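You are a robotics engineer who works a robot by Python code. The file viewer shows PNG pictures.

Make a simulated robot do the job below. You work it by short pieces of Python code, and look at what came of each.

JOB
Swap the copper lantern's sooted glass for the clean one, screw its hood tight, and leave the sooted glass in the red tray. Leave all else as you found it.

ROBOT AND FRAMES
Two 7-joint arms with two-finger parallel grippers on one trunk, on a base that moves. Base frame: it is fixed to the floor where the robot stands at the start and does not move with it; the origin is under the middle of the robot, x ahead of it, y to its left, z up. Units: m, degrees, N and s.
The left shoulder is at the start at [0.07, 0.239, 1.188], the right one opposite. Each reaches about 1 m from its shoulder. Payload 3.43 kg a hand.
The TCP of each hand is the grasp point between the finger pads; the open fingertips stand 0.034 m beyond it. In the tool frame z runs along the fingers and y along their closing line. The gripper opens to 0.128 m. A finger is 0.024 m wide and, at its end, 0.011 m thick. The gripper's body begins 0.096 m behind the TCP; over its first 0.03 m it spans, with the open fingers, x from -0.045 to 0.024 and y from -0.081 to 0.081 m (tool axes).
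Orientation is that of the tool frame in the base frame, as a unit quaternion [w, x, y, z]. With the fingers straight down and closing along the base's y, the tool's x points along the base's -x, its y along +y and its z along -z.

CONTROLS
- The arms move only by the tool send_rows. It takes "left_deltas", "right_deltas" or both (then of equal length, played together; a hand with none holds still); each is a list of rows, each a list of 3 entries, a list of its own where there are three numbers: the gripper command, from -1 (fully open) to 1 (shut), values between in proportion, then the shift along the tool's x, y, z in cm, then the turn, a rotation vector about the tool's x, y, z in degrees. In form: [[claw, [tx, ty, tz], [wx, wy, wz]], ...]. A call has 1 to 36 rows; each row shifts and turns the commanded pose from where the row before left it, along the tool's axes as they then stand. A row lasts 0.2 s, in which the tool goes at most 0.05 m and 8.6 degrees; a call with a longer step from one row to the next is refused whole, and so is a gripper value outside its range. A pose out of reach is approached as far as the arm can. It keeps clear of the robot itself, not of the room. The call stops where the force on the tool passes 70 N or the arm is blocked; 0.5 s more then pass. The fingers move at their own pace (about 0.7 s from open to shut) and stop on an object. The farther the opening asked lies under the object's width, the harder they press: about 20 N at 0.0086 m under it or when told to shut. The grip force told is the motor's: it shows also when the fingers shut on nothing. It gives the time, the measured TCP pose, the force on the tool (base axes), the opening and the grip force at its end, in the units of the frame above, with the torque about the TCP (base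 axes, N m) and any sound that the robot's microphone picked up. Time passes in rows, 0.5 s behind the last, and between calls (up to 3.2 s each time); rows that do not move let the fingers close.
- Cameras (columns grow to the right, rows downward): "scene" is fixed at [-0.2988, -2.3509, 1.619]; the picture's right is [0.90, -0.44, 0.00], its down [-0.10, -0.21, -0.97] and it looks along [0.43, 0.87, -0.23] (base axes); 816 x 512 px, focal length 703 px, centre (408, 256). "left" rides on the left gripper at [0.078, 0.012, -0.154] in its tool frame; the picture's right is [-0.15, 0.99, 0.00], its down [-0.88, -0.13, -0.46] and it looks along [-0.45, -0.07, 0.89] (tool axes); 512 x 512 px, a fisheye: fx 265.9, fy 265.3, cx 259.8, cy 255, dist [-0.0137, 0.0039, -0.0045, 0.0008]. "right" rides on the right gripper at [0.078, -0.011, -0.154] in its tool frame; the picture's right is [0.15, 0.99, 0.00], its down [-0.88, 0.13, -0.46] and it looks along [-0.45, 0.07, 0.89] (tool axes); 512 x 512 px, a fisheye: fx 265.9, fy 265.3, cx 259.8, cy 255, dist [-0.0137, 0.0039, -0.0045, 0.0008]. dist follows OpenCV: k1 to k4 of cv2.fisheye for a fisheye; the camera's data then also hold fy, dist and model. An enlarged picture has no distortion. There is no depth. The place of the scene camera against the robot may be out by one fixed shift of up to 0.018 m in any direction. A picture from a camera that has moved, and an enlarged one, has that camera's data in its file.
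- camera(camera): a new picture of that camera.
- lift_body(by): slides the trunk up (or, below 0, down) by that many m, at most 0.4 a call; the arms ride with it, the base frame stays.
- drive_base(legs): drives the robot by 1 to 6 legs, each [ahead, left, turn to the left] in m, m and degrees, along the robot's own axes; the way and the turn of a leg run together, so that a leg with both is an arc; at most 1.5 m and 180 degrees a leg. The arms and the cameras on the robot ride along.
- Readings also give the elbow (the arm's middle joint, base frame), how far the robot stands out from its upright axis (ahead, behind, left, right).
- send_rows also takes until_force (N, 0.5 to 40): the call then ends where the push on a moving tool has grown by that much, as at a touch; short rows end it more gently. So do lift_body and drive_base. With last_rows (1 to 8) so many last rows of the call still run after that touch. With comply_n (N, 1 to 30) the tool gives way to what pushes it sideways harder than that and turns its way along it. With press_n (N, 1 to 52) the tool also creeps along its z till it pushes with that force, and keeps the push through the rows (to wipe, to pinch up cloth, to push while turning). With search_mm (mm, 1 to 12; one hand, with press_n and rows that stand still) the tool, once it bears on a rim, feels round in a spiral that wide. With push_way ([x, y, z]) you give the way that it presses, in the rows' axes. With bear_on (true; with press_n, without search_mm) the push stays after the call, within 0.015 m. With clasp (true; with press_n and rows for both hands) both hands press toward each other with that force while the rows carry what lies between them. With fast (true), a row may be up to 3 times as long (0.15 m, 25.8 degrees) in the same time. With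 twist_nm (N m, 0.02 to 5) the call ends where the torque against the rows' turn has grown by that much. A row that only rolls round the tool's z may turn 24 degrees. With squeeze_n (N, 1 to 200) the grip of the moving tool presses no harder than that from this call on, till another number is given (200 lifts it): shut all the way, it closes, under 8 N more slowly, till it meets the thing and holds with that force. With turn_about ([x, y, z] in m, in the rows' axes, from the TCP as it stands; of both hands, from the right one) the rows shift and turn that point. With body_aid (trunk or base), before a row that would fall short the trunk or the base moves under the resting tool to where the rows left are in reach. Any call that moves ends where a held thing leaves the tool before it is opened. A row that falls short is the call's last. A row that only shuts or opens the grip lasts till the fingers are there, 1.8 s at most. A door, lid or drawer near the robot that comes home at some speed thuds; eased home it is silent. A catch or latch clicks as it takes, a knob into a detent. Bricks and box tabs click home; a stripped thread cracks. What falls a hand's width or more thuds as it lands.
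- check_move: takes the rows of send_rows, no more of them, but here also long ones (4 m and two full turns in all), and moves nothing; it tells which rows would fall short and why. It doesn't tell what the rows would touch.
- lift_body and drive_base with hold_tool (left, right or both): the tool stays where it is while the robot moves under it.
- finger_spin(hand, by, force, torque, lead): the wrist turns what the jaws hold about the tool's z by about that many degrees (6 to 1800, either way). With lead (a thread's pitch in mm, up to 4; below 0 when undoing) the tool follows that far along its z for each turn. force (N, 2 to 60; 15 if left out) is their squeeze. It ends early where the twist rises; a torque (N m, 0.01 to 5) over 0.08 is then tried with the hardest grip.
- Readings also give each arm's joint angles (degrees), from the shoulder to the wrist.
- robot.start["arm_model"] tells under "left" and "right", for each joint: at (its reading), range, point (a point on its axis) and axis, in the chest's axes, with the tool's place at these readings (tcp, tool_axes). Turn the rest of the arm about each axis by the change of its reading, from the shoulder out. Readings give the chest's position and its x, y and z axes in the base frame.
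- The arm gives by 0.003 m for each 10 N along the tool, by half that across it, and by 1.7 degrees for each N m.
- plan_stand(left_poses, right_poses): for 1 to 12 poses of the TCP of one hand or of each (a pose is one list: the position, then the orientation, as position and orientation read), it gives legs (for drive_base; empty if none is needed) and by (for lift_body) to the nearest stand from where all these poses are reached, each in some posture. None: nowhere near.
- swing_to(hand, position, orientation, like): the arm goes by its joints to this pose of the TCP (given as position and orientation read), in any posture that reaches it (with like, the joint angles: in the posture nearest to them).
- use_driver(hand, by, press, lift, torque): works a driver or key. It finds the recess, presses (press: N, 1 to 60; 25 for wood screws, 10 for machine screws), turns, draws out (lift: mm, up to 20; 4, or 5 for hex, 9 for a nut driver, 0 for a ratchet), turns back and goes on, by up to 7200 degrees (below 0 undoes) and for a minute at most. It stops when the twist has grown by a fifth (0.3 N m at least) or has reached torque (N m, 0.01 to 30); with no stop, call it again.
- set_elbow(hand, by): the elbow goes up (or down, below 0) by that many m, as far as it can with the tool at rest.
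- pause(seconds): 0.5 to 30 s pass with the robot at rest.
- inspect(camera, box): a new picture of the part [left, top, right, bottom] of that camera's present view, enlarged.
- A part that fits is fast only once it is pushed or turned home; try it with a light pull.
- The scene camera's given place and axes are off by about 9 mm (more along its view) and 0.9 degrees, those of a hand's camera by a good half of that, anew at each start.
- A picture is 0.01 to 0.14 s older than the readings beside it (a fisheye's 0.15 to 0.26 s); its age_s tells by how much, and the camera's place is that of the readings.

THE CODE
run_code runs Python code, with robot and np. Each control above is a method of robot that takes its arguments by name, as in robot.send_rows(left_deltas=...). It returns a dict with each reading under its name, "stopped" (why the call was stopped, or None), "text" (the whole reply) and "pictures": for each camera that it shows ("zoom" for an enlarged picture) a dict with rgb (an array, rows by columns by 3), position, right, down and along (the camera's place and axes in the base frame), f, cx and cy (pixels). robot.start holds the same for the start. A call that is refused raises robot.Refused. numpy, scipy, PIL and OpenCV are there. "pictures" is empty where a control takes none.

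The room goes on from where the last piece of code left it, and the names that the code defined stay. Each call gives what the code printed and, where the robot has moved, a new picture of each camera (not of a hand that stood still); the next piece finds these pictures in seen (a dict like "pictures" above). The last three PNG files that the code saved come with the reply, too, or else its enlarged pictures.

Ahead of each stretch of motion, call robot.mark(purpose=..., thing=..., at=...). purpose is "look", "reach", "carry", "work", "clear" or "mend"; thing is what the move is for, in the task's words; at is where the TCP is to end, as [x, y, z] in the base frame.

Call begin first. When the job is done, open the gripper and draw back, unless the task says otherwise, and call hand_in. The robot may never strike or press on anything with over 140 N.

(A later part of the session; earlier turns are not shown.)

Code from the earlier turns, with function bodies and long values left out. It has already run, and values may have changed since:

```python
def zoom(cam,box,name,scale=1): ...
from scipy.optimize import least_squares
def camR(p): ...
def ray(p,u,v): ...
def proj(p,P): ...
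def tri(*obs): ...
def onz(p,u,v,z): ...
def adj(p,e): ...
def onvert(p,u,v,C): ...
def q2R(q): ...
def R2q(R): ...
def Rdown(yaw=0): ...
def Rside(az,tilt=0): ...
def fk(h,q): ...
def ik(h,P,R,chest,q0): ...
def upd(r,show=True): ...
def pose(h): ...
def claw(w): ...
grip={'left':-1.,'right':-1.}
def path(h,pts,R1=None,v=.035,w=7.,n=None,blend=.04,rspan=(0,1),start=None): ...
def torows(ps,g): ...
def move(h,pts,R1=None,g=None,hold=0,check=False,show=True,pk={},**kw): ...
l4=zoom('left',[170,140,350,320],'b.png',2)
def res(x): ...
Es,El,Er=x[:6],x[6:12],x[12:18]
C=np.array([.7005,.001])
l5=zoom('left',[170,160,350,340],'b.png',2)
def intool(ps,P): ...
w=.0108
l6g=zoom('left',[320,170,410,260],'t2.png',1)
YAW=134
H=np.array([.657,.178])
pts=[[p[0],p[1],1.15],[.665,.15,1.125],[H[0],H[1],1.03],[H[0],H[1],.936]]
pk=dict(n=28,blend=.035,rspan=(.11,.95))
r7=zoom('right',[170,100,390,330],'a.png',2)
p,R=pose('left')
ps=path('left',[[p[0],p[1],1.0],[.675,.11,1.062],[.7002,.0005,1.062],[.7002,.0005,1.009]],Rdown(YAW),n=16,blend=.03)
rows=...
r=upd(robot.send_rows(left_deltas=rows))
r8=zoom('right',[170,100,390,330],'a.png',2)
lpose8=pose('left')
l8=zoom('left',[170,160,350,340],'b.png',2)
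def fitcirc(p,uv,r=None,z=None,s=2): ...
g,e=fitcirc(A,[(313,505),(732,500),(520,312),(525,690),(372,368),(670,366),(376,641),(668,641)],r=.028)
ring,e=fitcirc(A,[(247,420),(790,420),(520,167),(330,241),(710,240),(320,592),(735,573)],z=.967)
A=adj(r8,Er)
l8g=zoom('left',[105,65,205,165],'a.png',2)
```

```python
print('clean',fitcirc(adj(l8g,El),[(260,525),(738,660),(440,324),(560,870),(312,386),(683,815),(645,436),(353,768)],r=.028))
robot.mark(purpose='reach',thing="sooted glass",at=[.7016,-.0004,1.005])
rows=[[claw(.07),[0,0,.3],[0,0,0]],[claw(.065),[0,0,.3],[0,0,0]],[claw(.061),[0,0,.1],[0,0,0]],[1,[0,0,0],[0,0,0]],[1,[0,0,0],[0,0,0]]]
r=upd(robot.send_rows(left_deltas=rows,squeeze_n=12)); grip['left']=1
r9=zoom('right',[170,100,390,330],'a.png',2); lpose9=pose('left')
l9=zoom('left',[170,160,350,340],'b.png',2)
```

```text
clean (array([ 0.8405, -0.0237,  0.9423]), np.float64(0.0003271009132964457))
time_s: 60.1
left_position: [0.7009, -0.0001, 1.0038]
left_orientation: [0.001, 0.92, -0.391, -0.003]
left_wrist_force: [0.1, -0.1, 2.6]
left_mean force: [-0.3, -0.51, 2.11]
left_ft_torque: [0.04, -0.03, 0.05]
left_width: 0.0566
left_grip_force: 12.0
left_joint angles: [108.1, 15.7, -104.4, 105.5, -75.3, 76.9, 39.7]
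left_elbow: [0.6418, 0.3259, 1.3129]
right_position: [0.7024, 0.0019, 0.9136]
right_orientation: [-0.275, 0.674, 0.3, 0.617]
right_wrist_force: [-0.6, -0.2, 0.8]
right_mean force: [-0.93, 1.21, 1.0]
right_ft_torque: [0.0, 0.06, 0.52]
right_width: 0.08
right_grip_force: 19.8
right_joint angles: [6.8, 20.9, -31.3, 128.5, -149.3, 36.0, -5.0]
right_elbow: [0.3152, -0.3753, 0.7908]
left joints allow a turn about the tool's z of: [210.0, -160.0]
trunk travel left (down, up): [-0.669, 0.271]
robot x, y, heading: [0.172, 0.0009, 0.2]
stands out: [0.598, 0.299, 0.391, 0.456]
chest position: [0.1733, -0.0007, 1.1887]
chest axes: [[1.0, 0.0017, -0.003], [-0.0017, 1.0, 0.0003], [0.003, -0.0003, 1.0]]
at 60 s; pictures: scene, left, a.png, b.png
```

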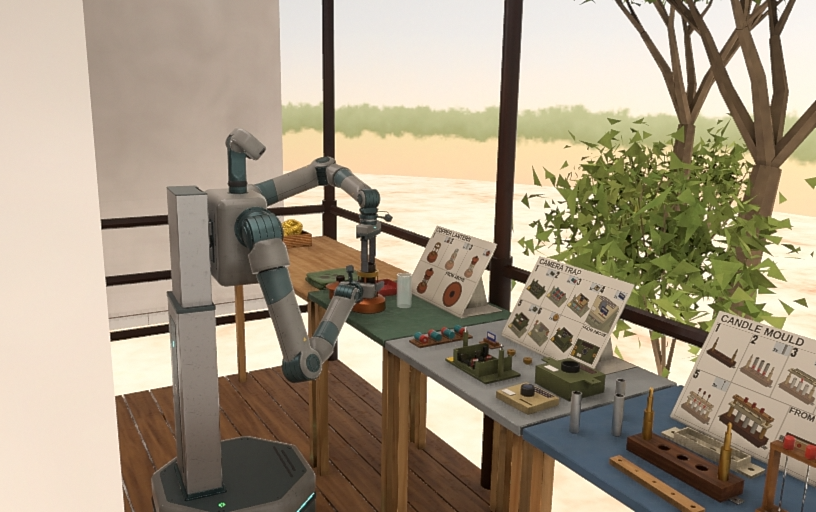

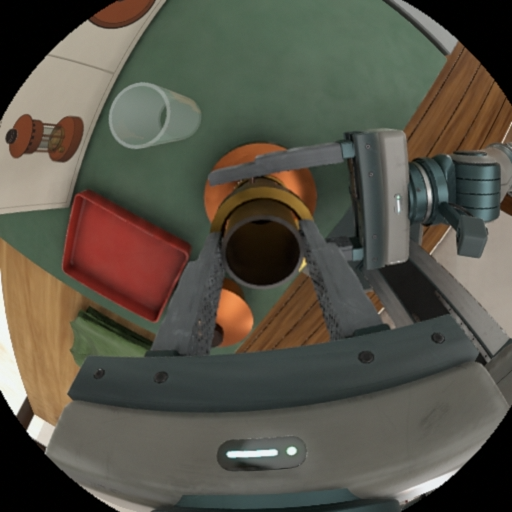

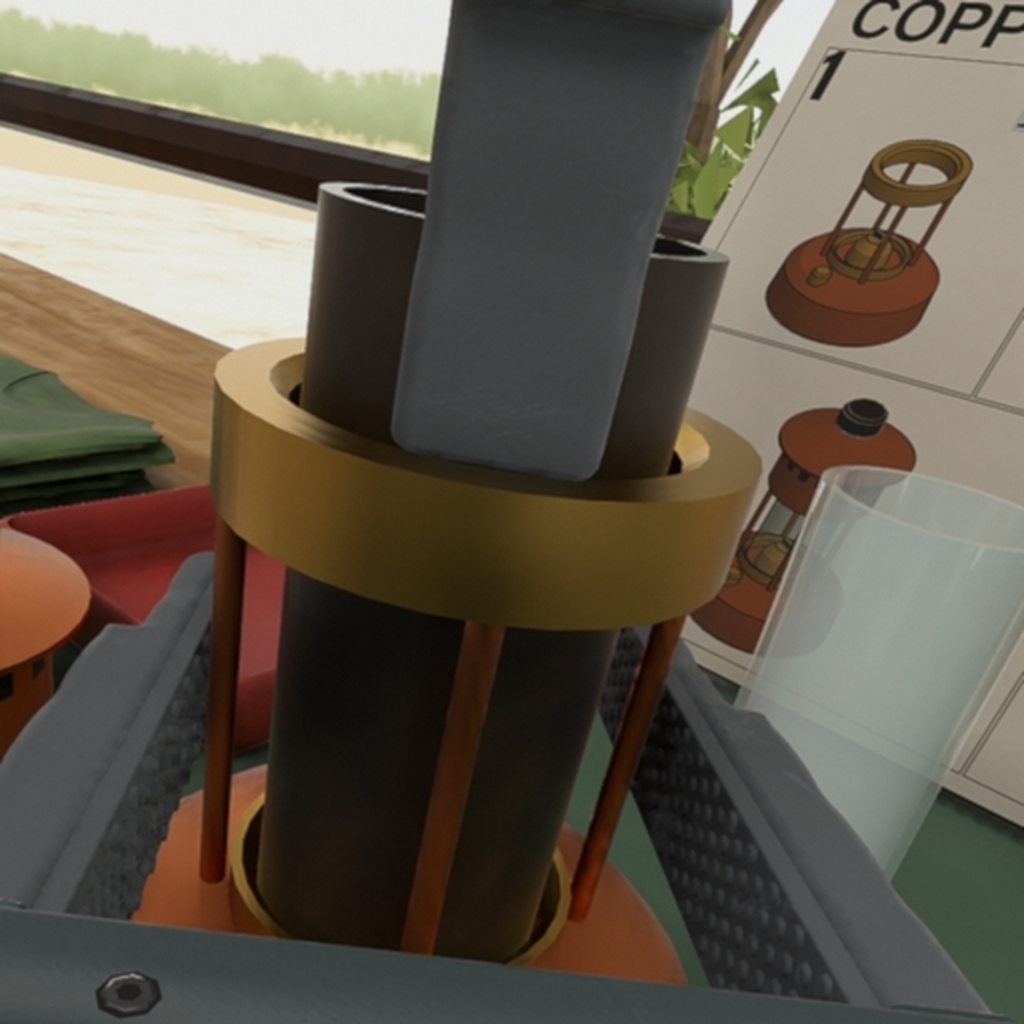

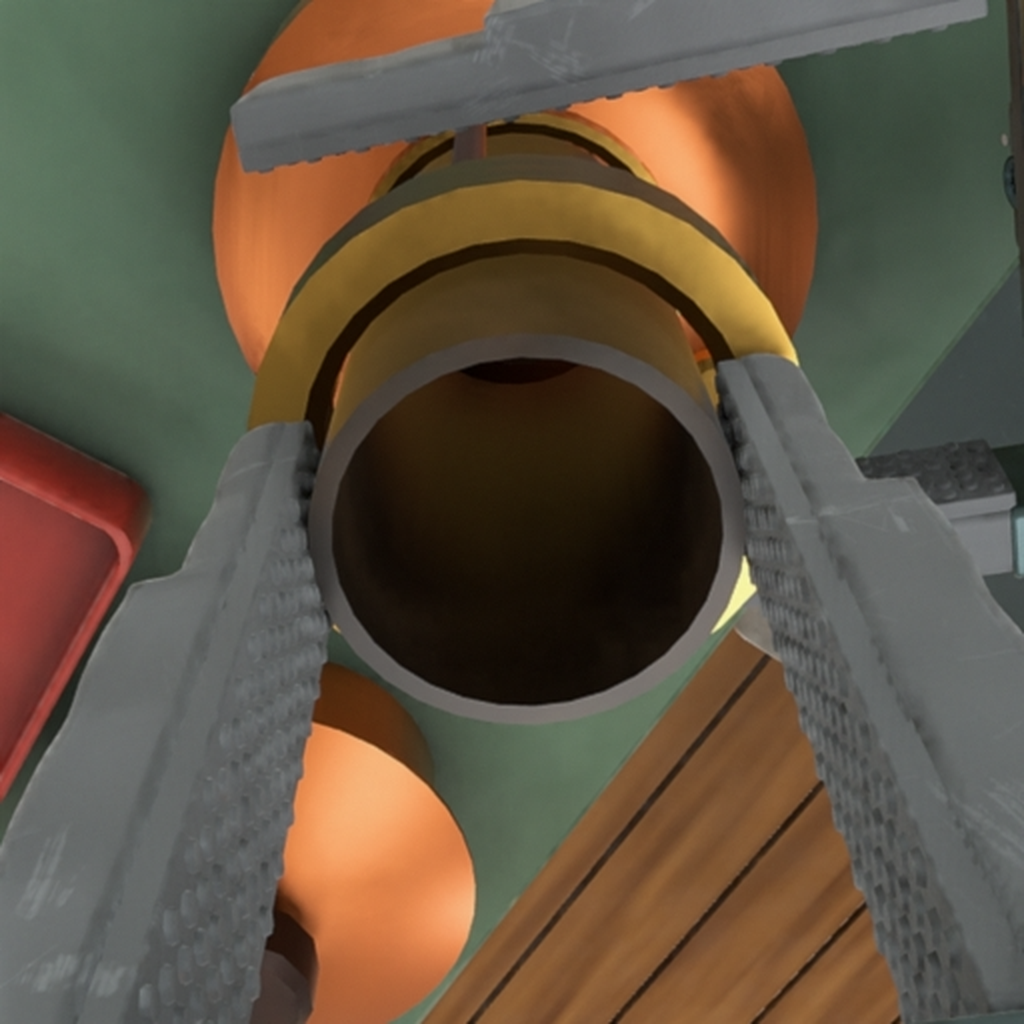

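```python
T=np.array([.817,.194])
p,R=pose('left')
pts=[[p[0],p[1],1.15],[.79,.15,1.13],[T[0],T[1],1.06],[T[0],T[1],.968]]
pk=dict(n=26,blend=.03)
ck=robot.check_move(left_deltas=torows(path('left',pts,None,**pk),1))['text'];print(ck)
if 'every row' in ck:
    robot.mark(purpose='carry',thing="sooted glass, to the red tray",at=[T[0],T[1],.957])
    r=move('left',pts,None,g=1,pk=pk,show=False)
    print(r['stopped'],r['left_position'],r['left_wrist_force'],r['left_width'],[l for l in r['text'].split('\n') if 'sound' in l or 'heard' in l])
    if r['stopped'] is None:
        r=upd(robot.send_rows(left_deltas=[[1,[0,0,.2],[0,0,0]]]*10,until_force=3))
r10=zoom('right',[170,100,390,330],'a.png',2)
s10=zoom('scene',[335,235,435,325],'b.png',1.5)
```

```text
every row is in reach
None [0.8166, 0.1953, 0.9684] [0.4, -0.4, -1.8] 0.0566 []
time_s: 68.2
left_position: [0.8156, 0.193, 0.9593]
left_orientation: [0.0, 0.92, -0.392, -0.002]
left_wrist_force: [0.8, -0.7, -0.7]
left_ft_torque: [-0.02, 0.01, -0.01]
left_width: 0.0566
left_grip_force: 11.9
left_joint angles: [101.5, 33.9, -106.5, 93.3, -81.0, 79.6, 11.1]
left_elbow: [0.607, 0.4521, 1.2544]
right_position: [0.7024, 0.0022, 0.9136]
right_orientation: [-0.275, 0.674, 0.3, 0.617]
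right_wrist_force: [-1.7, 0.0, 0.0]
right_ft_torque: [-0.01, 0.01, 0.1]
right_width: 0.08
right_grip_force: 19.7
right_joint angles: [6.9, 20.9, -31.3, 128.6, -149.2, 36.1, -4.9]
right_elbow: [0.3182, -0.3758, 0.7877]
left joints allow a turn about the tool's z of: [180.0, -160.0]
trunk travel left (down, up): [-0.669, 0.271]
robot x, y, heading: [0.172, 0.0009, 0.2]
stands out: [0.714, 0.299, 0.534, 0.456]
chest position: [0.173, 0.0001, 1.1887]
chest axes: [[1.0, 0.0017, -0.0034], [-0.0017, 1.0, -0.0002], [0.0034, 0.0002, 1.0]]
stopped in row 8 (left hand): the force on the tool changed by as much as was asked; the commanded pose now lies on the row's line, as far along as the tool got
at 68 s; pictures: scene, left, a.png, b.png
```

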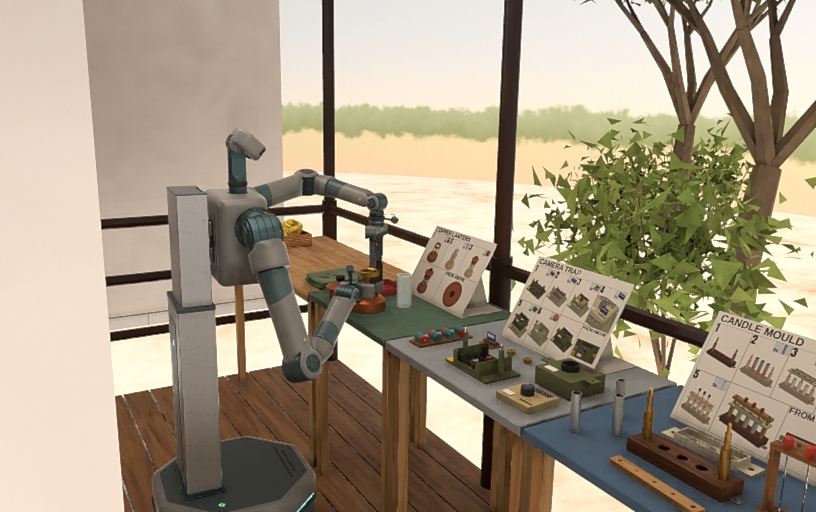

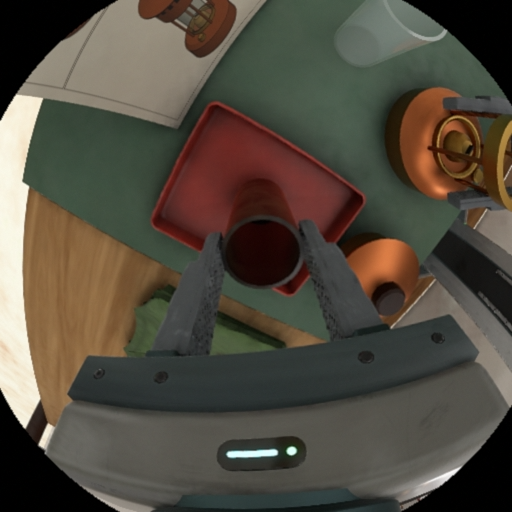

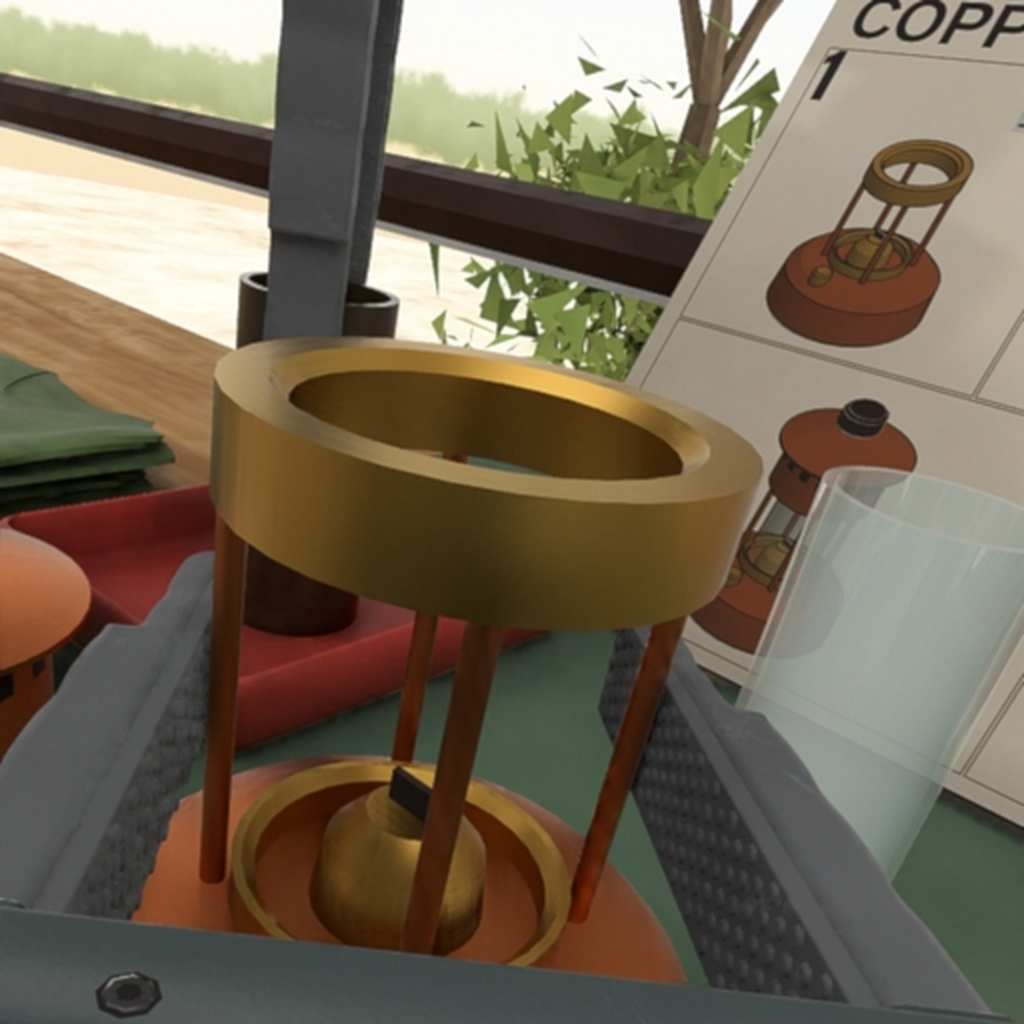

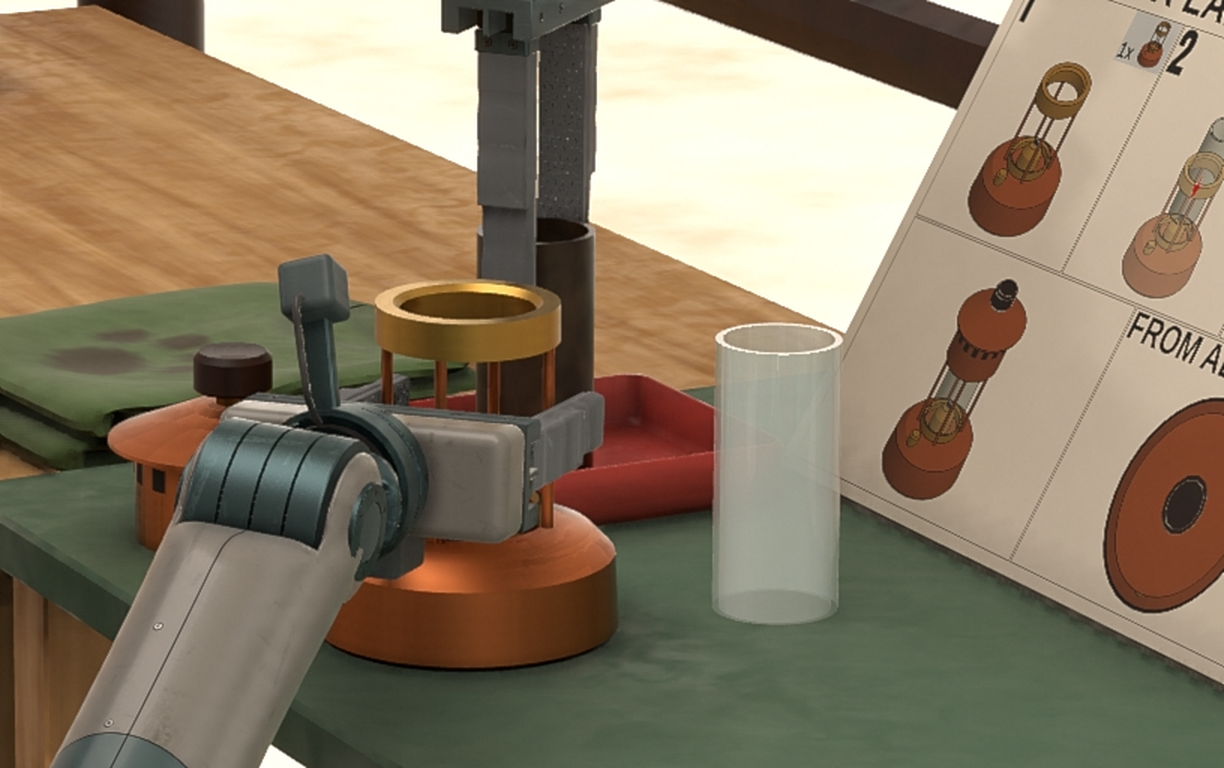

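```python
G=np.array([.8393,-.0237])
robot.mark(purpose='reach',thing="clean glass",at=[G[0],G[1],.956])
p,R=pose('left')
ps=path('left',[[p[0],p[1],1.012],[G[0],G[1],1.012],[G[0],G[1],.963]],Rdown(YAW),n=14,blend=.025)
rows=[[claw(.068),[0,0,0],[0,0,0]]]+[[claw(.076),[0,0,0],[0,0,0]]]+torows(ps,claw(.076))
r=upd(robot.send_rows(left_deltas=rows)); grip['left']=claw(.076)
r11=zoom('right',[310,150,450,310],'a.png',2); lpose11=pose('left')
l11=zoom('left',[170,160,350,340],'b.png',2)
```

```text
time_s: 72.5
left_position: [0.8397, -0.0243, 0.9633]
left_orientation: [0.001, 0.92, -0.391, 0.001]
left_wrist_force: [0.6, -0.2, -0.1]
left_ft_torque: [-0.02, 0.01, 0.03]
left_width: 0.0767
left_grip_force: 0.0
left_joint angles: [98.8, 7.4, -103.3, 73.9, -78.3, 80.7, 18.4]
left_elbow: [0.6647, 0.2626, 1.2444]
right_position: [0.7023, 0.0019, 0.9136]
right_orientation: [-0.275, 0.674, 0.301, 0.617]
right_wrist_force: [-2.9, 2.6, -0.2]
right_ft_torque: [-0.19, -0.09, -0.39]
right_width: 0.08
right_grip_force: 20.5
right_joint angles: [6.9, 21.0, -31.4, 128.6, -149.2, 36.0, -5.0]
right_elbow: [0.3164, -0.3751, 0.7862]
left joints allow a turn about the tool's z of: [190.0, -160.0]
trunk travel left (down, up): [-0.669, 0.271]
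robot x, y, heading: [0.172, 0.0009, 0.2]
stands out: [0.738, 0.299, 0.341, 0.457]
chest position: [0.1737, 0.0009, 1.1883]
chest axes: [[1.0, 0.0017, -0.0035], [-0.0017, 1.0, 0.0004], [0.0035, -0.0004, 1.0]]
at 73 s; pictures: scene, left, a.png, b.png
```

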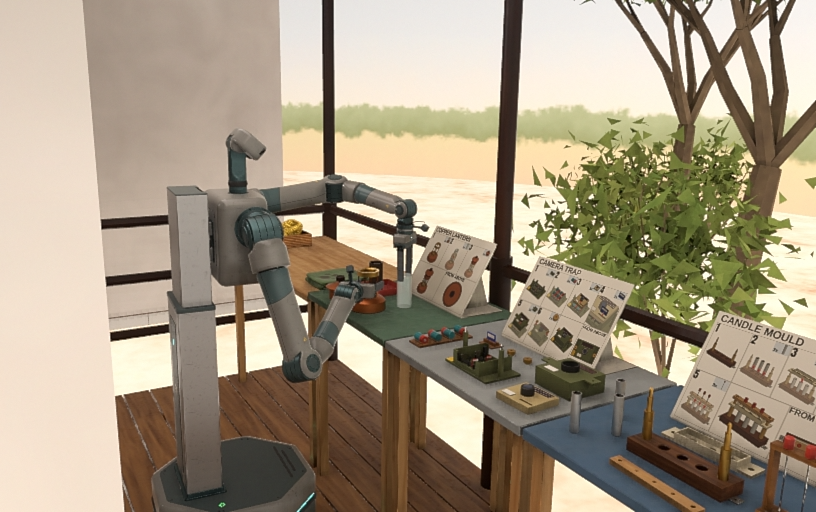

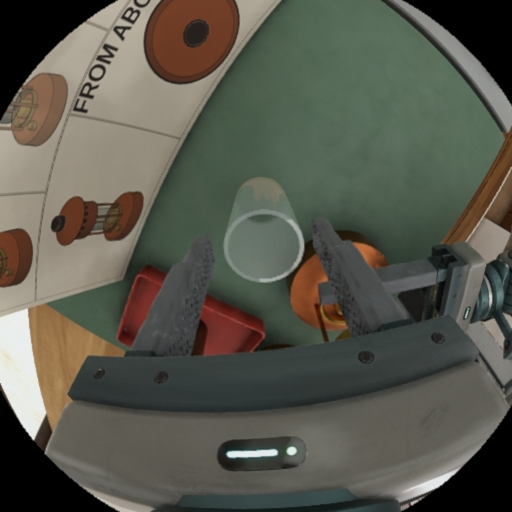

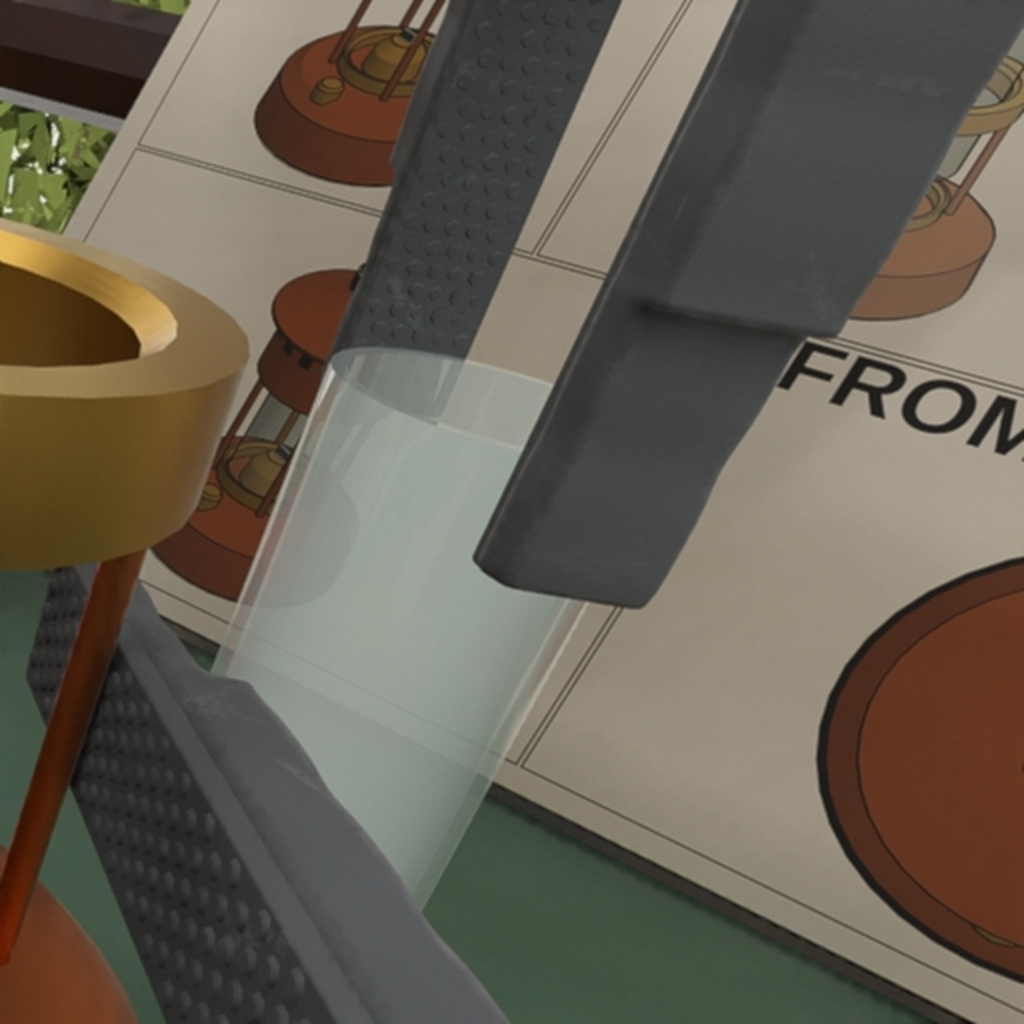

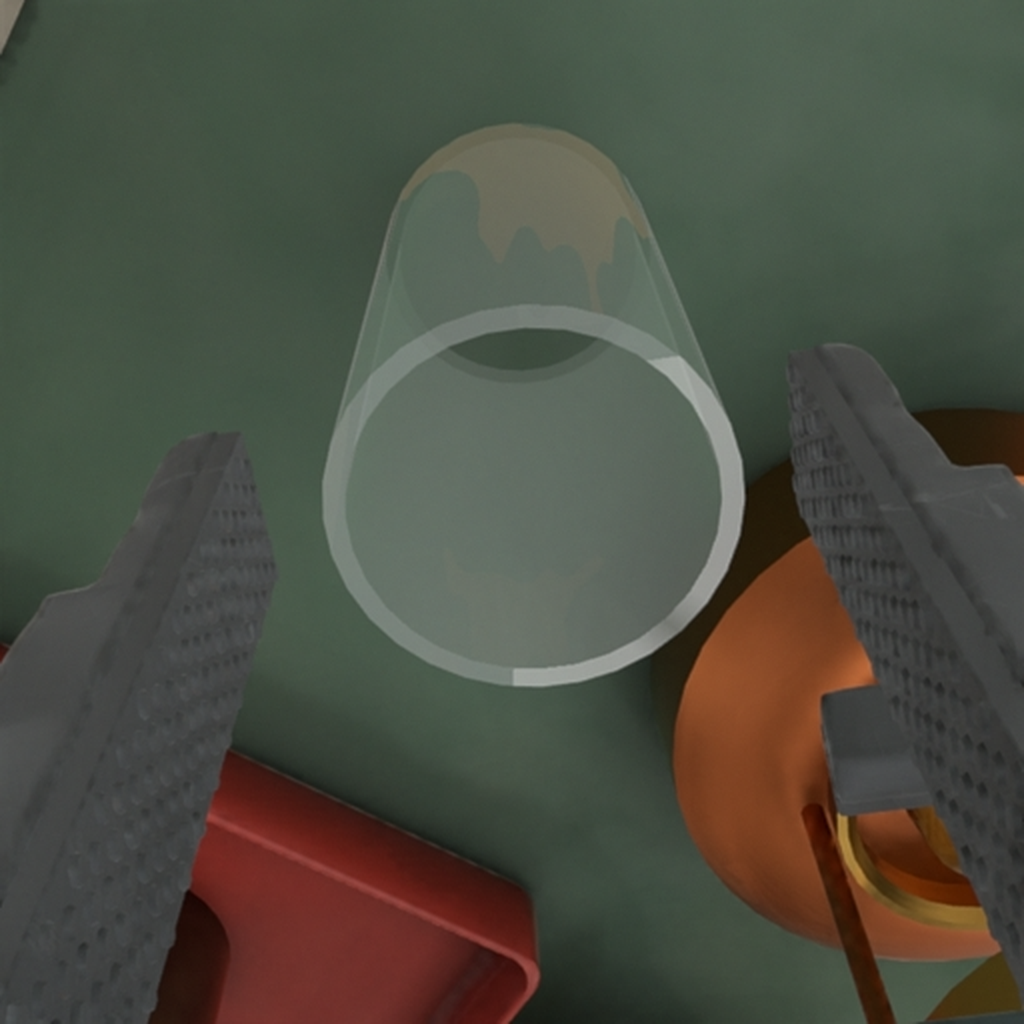

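```python
g,e=fitcirc(adj(l11,El),[(322,497),(745,490),(533,304),(535,688),(379,362),(682,357),(386,637),(683,634)],r=.028); t=intool(lpose11,g);print(g,e,t)
d=(t-np.array([0,.0005,.0145]))*100; print(d)
assert np.abs(d[:2]).max()<.4 and .4<d[2]<1.0
robot.mark(purpose='reach',thing="clean glass",at=list(lpose11[0]+lpose11[1].apply(d/100)))
rows=[[claw(.07),list(d*.45),[0,0,0]],[claw(.065),list(d*.4),[0,0,0]],[claw(.061),list(d*.15),[0,0,0]],[1,[0,0,0],[0,0,0]],[1,[0,0,0],[0,0,0]]]
r=upd(robot.send_rows(left_deltas=rows,squeeze_n=12)); grip['left']=1
lpose12=pose('left')
l12=zoom('left',[170,160,350,340],'b.png',2)
```

```text
[ 0.8414 -0.0258  0.9435] 0.0002358860030318398 [ 0.0022 -0.0002  0.0198]
[ 0.2166 -0.0731  0.5278]
time_s: 74.2
left_position: [0.8431, -0.0248, 0.9592]
left_orientation: [0.002, 0.921, -0.389, 0.001]
left_wrist_force: [-0.2, -0.5, 2.9]
left_mean force: [-0.76, -0.5, 2.67]
left_ft_torque: [0.03, -0.04, 0.03]
left_width: 0.0565
left_grip_force: 12.3
left_joint angles: [98.4, 7.0, -103.3, 73.1, -78.4, 80.6, 18.2]
left_elbow: [0.6622, 0.2602, 1.2435]
right_position: [0.7022, 0.0015, 0.9137]
right_orientation: [-0.275, 0.674, 0.301, 0.617]
right_wrist_force: [-1.4, 0.9, 0.0]
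right_mean force: [-1.24, 0.95, -0.2]
right_ft_torque: [0.09, -0.01, 0.51]
right_width: 0.08
right_grip_force: 20.3
right_joint angles: [6.9, 21.0, -31.4, 128.6, -149.2, 36.0, -5.0]
right_elbow: [0.3164, -0.3751, 0.7862]
left joints allow a turn about the tool's z of: [190.0, -160.0]
trunk travel left (down, up): [-0.669, 0.271]
robot x, y, heading: [0.172, 0.0009, 0.2]
stands out: [0.74, 0.299, 0.338, 0.457]
chest position: [0.1734, 0.0007, 1.1884]
chest axes: [[1.0, 0.0017, -0.0032], [-0.0017, 1.0, 0.0005], [0.0032, -0.0005, 1.0]]
at 74 s; pictures: scene, left, b.png
```

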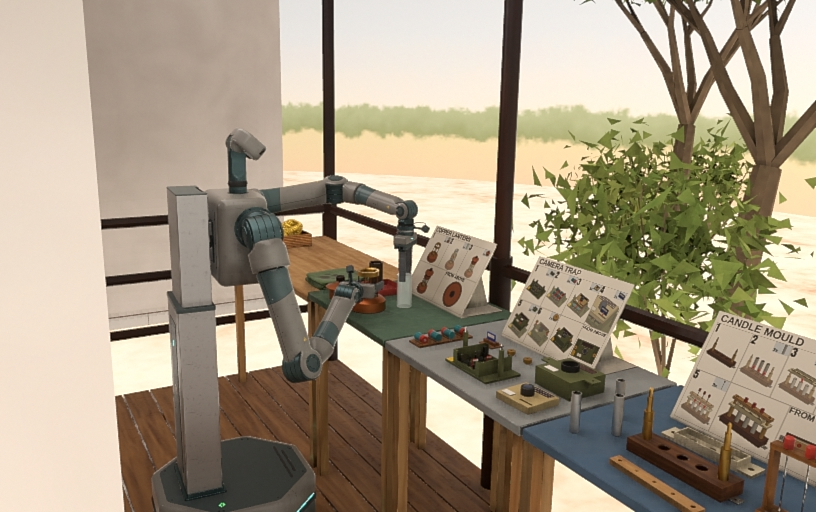

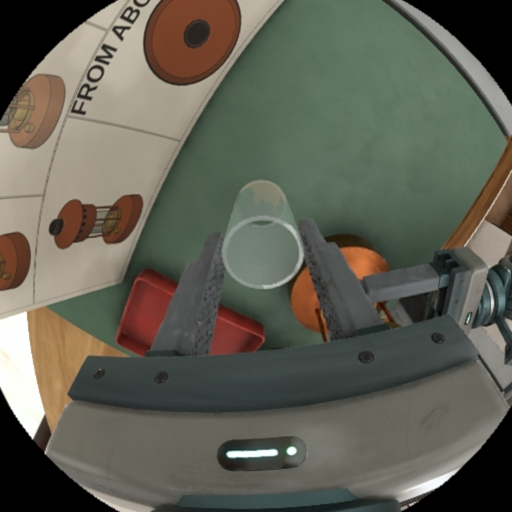

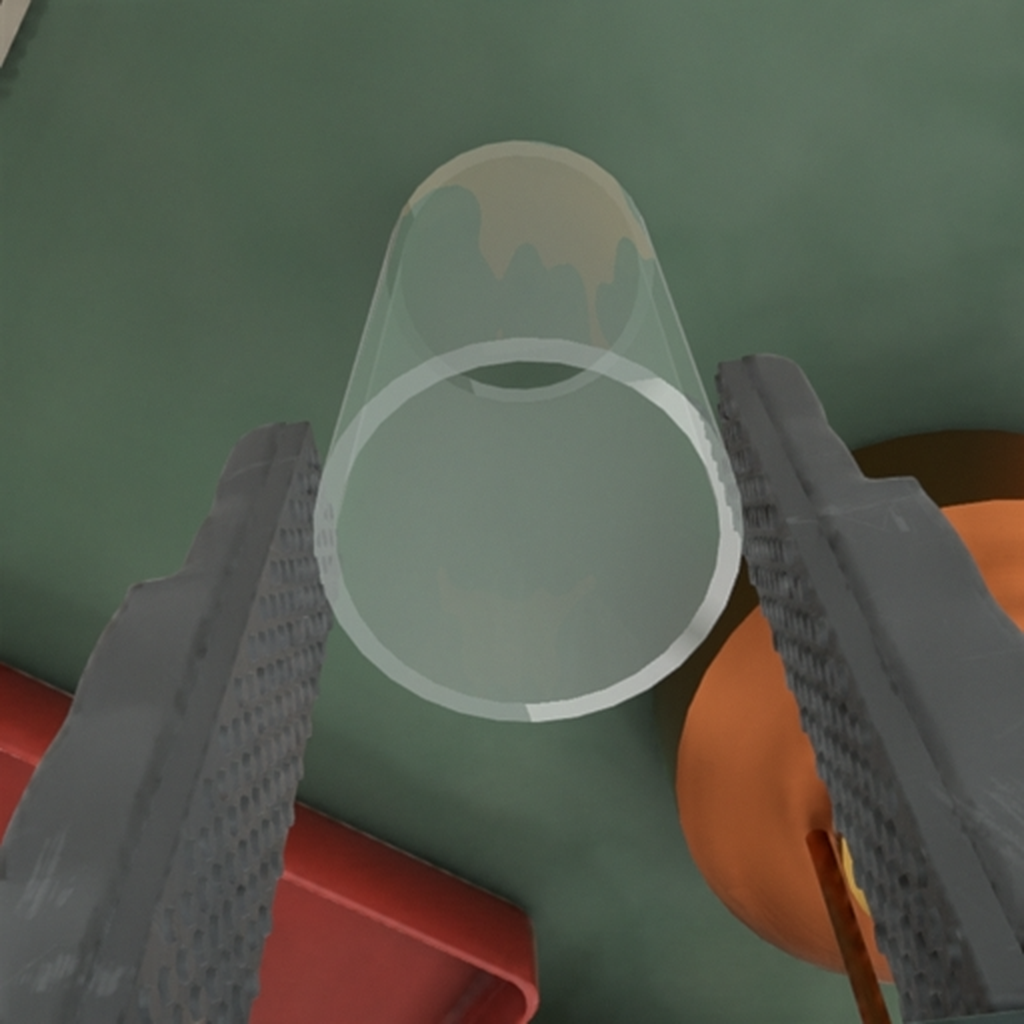

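```python
CI=np.array([.7010,-.0003])
p,R=pose('left')
pts=[[p[0]-.004,p[1],1.135],[CI[0],CI[1],1.135],[CI[0],CI[1],1.115]]
pk=dict(n=18,blend=.05)
ck=robot.check_move(left_deltas=torows(path('left',pts,Rdown(YAW),**pk),1))['text'];print(ck)
if 'every row' in ck:
    robot.mark(purpose='carry',thing="clean glass, into the copper lantern",at=[CI[0],CI[1],1.006])
    r=move('left',pts,Rdown(YAW),g=1,pk=pk)
r13=zoom('right',[170,100,390,330],'a.png',2); lpose13=pose('left')
l13=zoom('left',[210,150,310,250],'b.png',2)
s13=zoom('scene',[335,215,415,295],'c.png',1.5)
```

```text
every row is in reach
time_s: 78.2
left_position: [0.7003, -0.0005, 1.1134]
left_orientation: [0.002, 0.921, -0.39, 0.0]
left_wrist_force: [0.2, 0.2, -1.6]
left_ft_torque: [-0.01, -0.02, 0.05]
left_width: 0.0563
left_grip_force: 11.4
left_joint angles: [114.4, 16.5, -96.4, 101.2, -67.0, 86.3, 36.7]
left_elbow: [0.6224, 0.3297, 1.3583]
right_position: [0.7023, 0.0015, 0.9136]
right_orientation: [-0.275, 0.674, 0.3, 0.617]
right_wrist_force: [-1.7, -0.9, -0.1]
right_ft_torque: [-0.02, -0.03, -0.07]
right_width: 0.08
right_grip_force: 20.0
right_joint angles: [6.8, 21.0, -31.3, 128.6, -149.2, 36.0, -5.0]
right_elbow: [0.3164, -0.3751, 0.7862]
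left joints allow a turn about the tool's z of: [210.0, -170.0]
trunk travel left (down, up): [-0.669, 0.271]
robot x, y, heading: [0.172, 0.0009, 0.2]
stands out: [0.597, 0.299, 0.391, 0.457]
chest position: [0.1735, 0.0008, 1.1885]
chest axes: [[1.0, 0.0017, -0.0033], [-0.0017, 1.0, 0.0004], [0.0033, -0.0004, 1.0]]
at 78 s; pictures: scene, left, a.png, b.png, c.png
```

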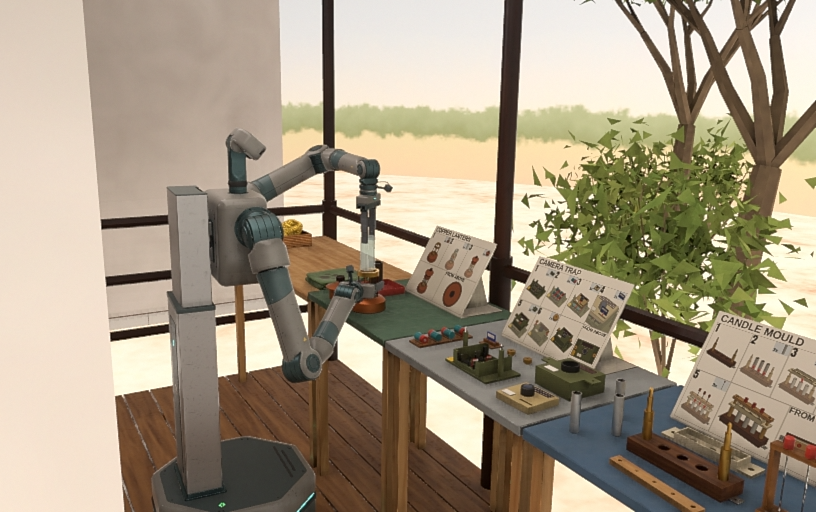

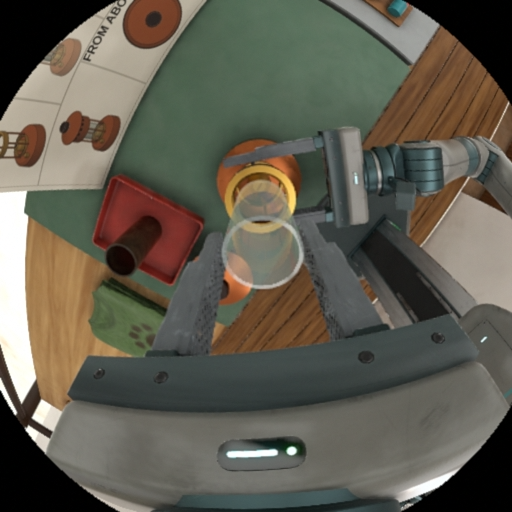

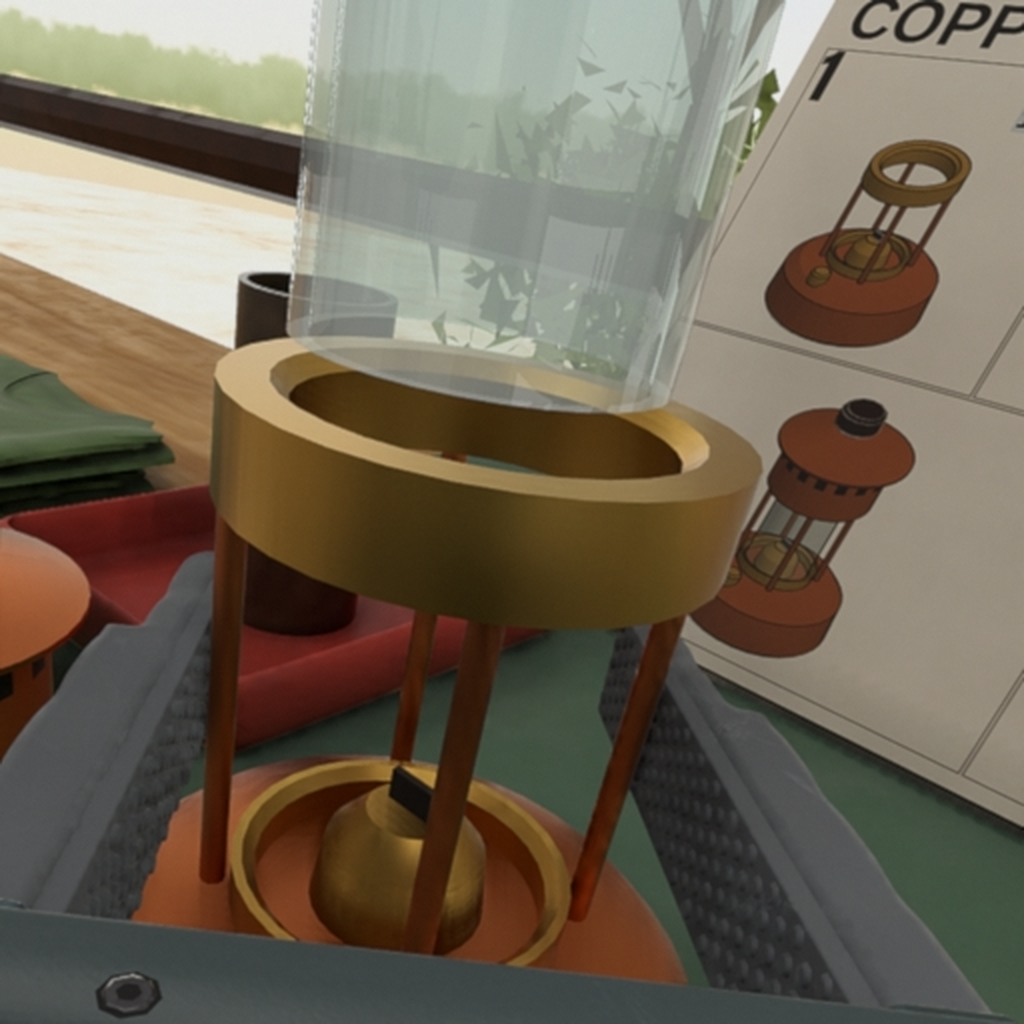

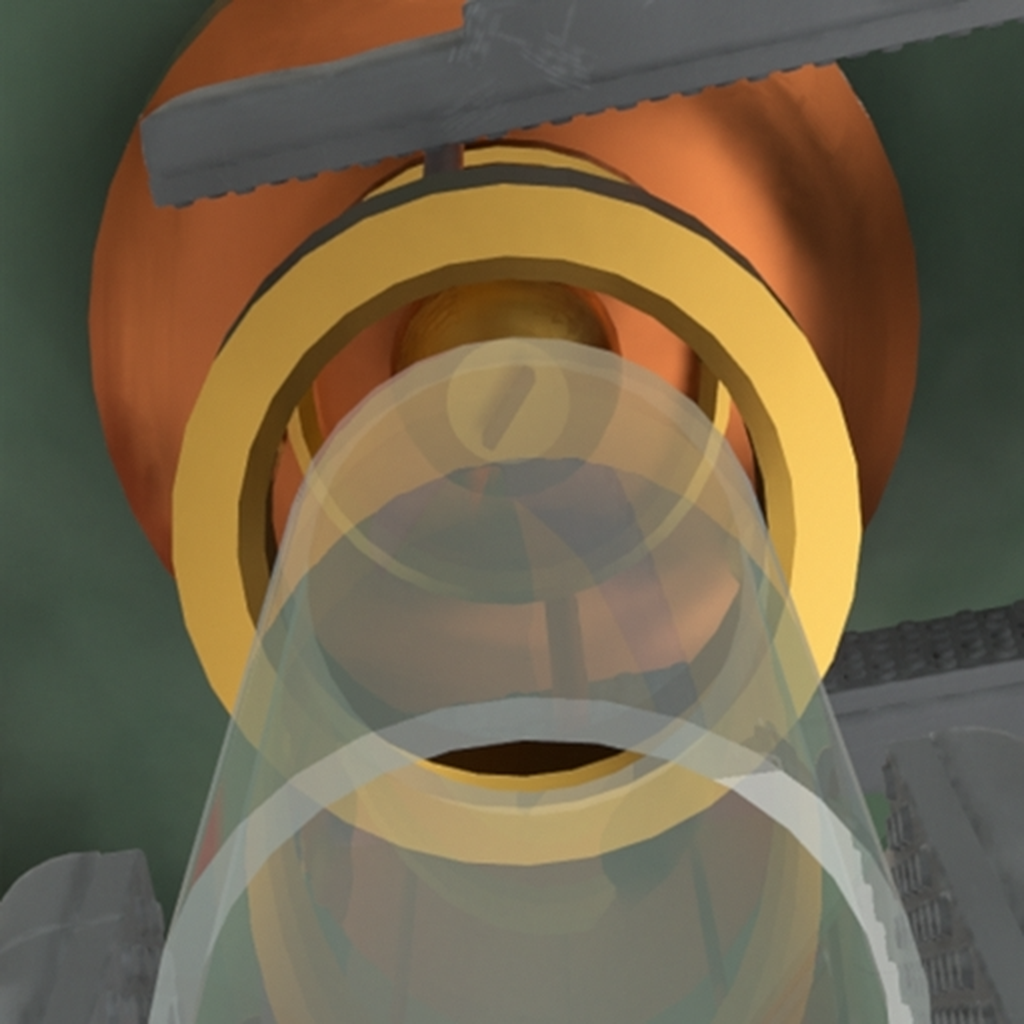

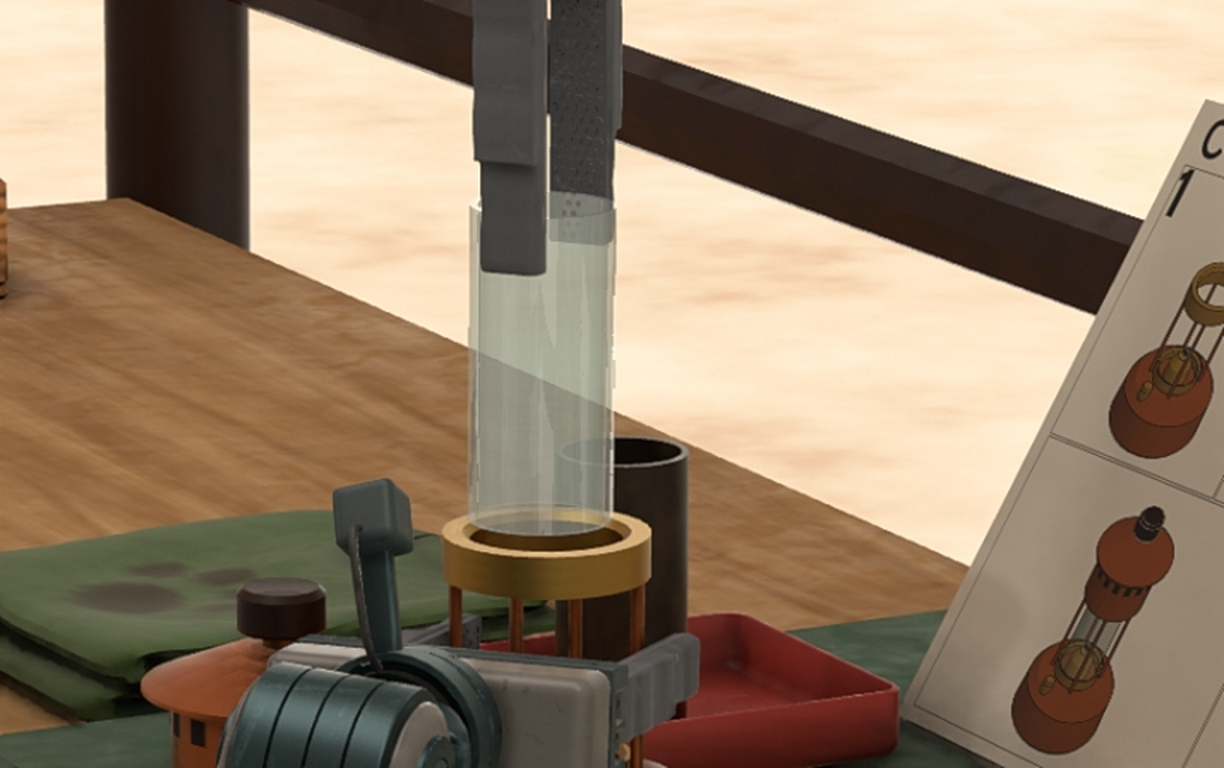

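```python
A=adj(r13,Er)
for uv in ((314,0),(785,0),(287,325),(673,397),(215,378),(762,470)): print(np.round(onvert(A,uv[0]/2,uv[1]/2,C),4))
p,R=pose('left')
dn=R.inv().apply([0,0,-1.])
rows=[[1,list(dn*.2+[.12,-.01,0]),[0,0,0]],[1,list(dn*.3+[.11,-.01,0]),[0,0,0]]]+[[1,list(dn*.5),[0,0,0]]]*17
r=upd(robot.send_rows(left_deltas=rows,until_force=4))
r14=zoom('right',[170,100,390,330],'a.png',2); lpose14=pose('left')
l14=zoom('left',[170,160,350,340],'b.png',2)
```

```text
[-0.0321  1.0119]
[0.0261 1.02  ]
[-0.0323  0.9722]
[0.0263 0.9719]
[-0.0428  0.9626]
[0.0424 0.9638]
time_s: 82.6
left_position: [0.7023, -0.001, 1.0246]
left_orientation: [0.002, 0.921, -0.39, 0.001]
left_wrist_force: [0.3, 0.4, -1.5]
left_ft_torque: [0.01, -0.01, 0.01]
left_width: 0.0563
left_grip_force: 11.8
left_joint angles: [107.4, 16.3, -100.7, 104.8, -75.3, 80.4, 39.7]
left_elbow: [0.637, 0.3294, 1.3097]
right_position: [0.7024, 0.0016, 0.9136]
right_orientation: [-0.275, 0.674, 0.3, 0.617]
right_wrist_force: [-1.0, 0.0, -0.1]
right_ft_torque: [-0.14, -0.05, -0.09]
right_width: 0.08
right_grip_force: 19.7
right_joint angles: [6.8, 21.0, -31.3, 128.6, -149.2, 36.0, -5.0]
right_elbow: [0.3164, -0.3751, 0.7862]
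left joints allow a turn about the tool's z of: [210.0, -160.0]
trunk travel left (down, up): [-0.669, 0.271]
robot x, y, heading: [0.172, 0.0009, 0.2]
stands out: [0.6, 0.299, 0.393, 0.457]
chest position: [0.1735, 0.0008, 1.1885]
chest axes: [[1.0, 0.0017, -0.0033], [-0.0017, 1.0, 0.0004], [0.0033, -0.0004, 1.0]]
at 83 s; pictures: scene, left, a.png, b.png
```

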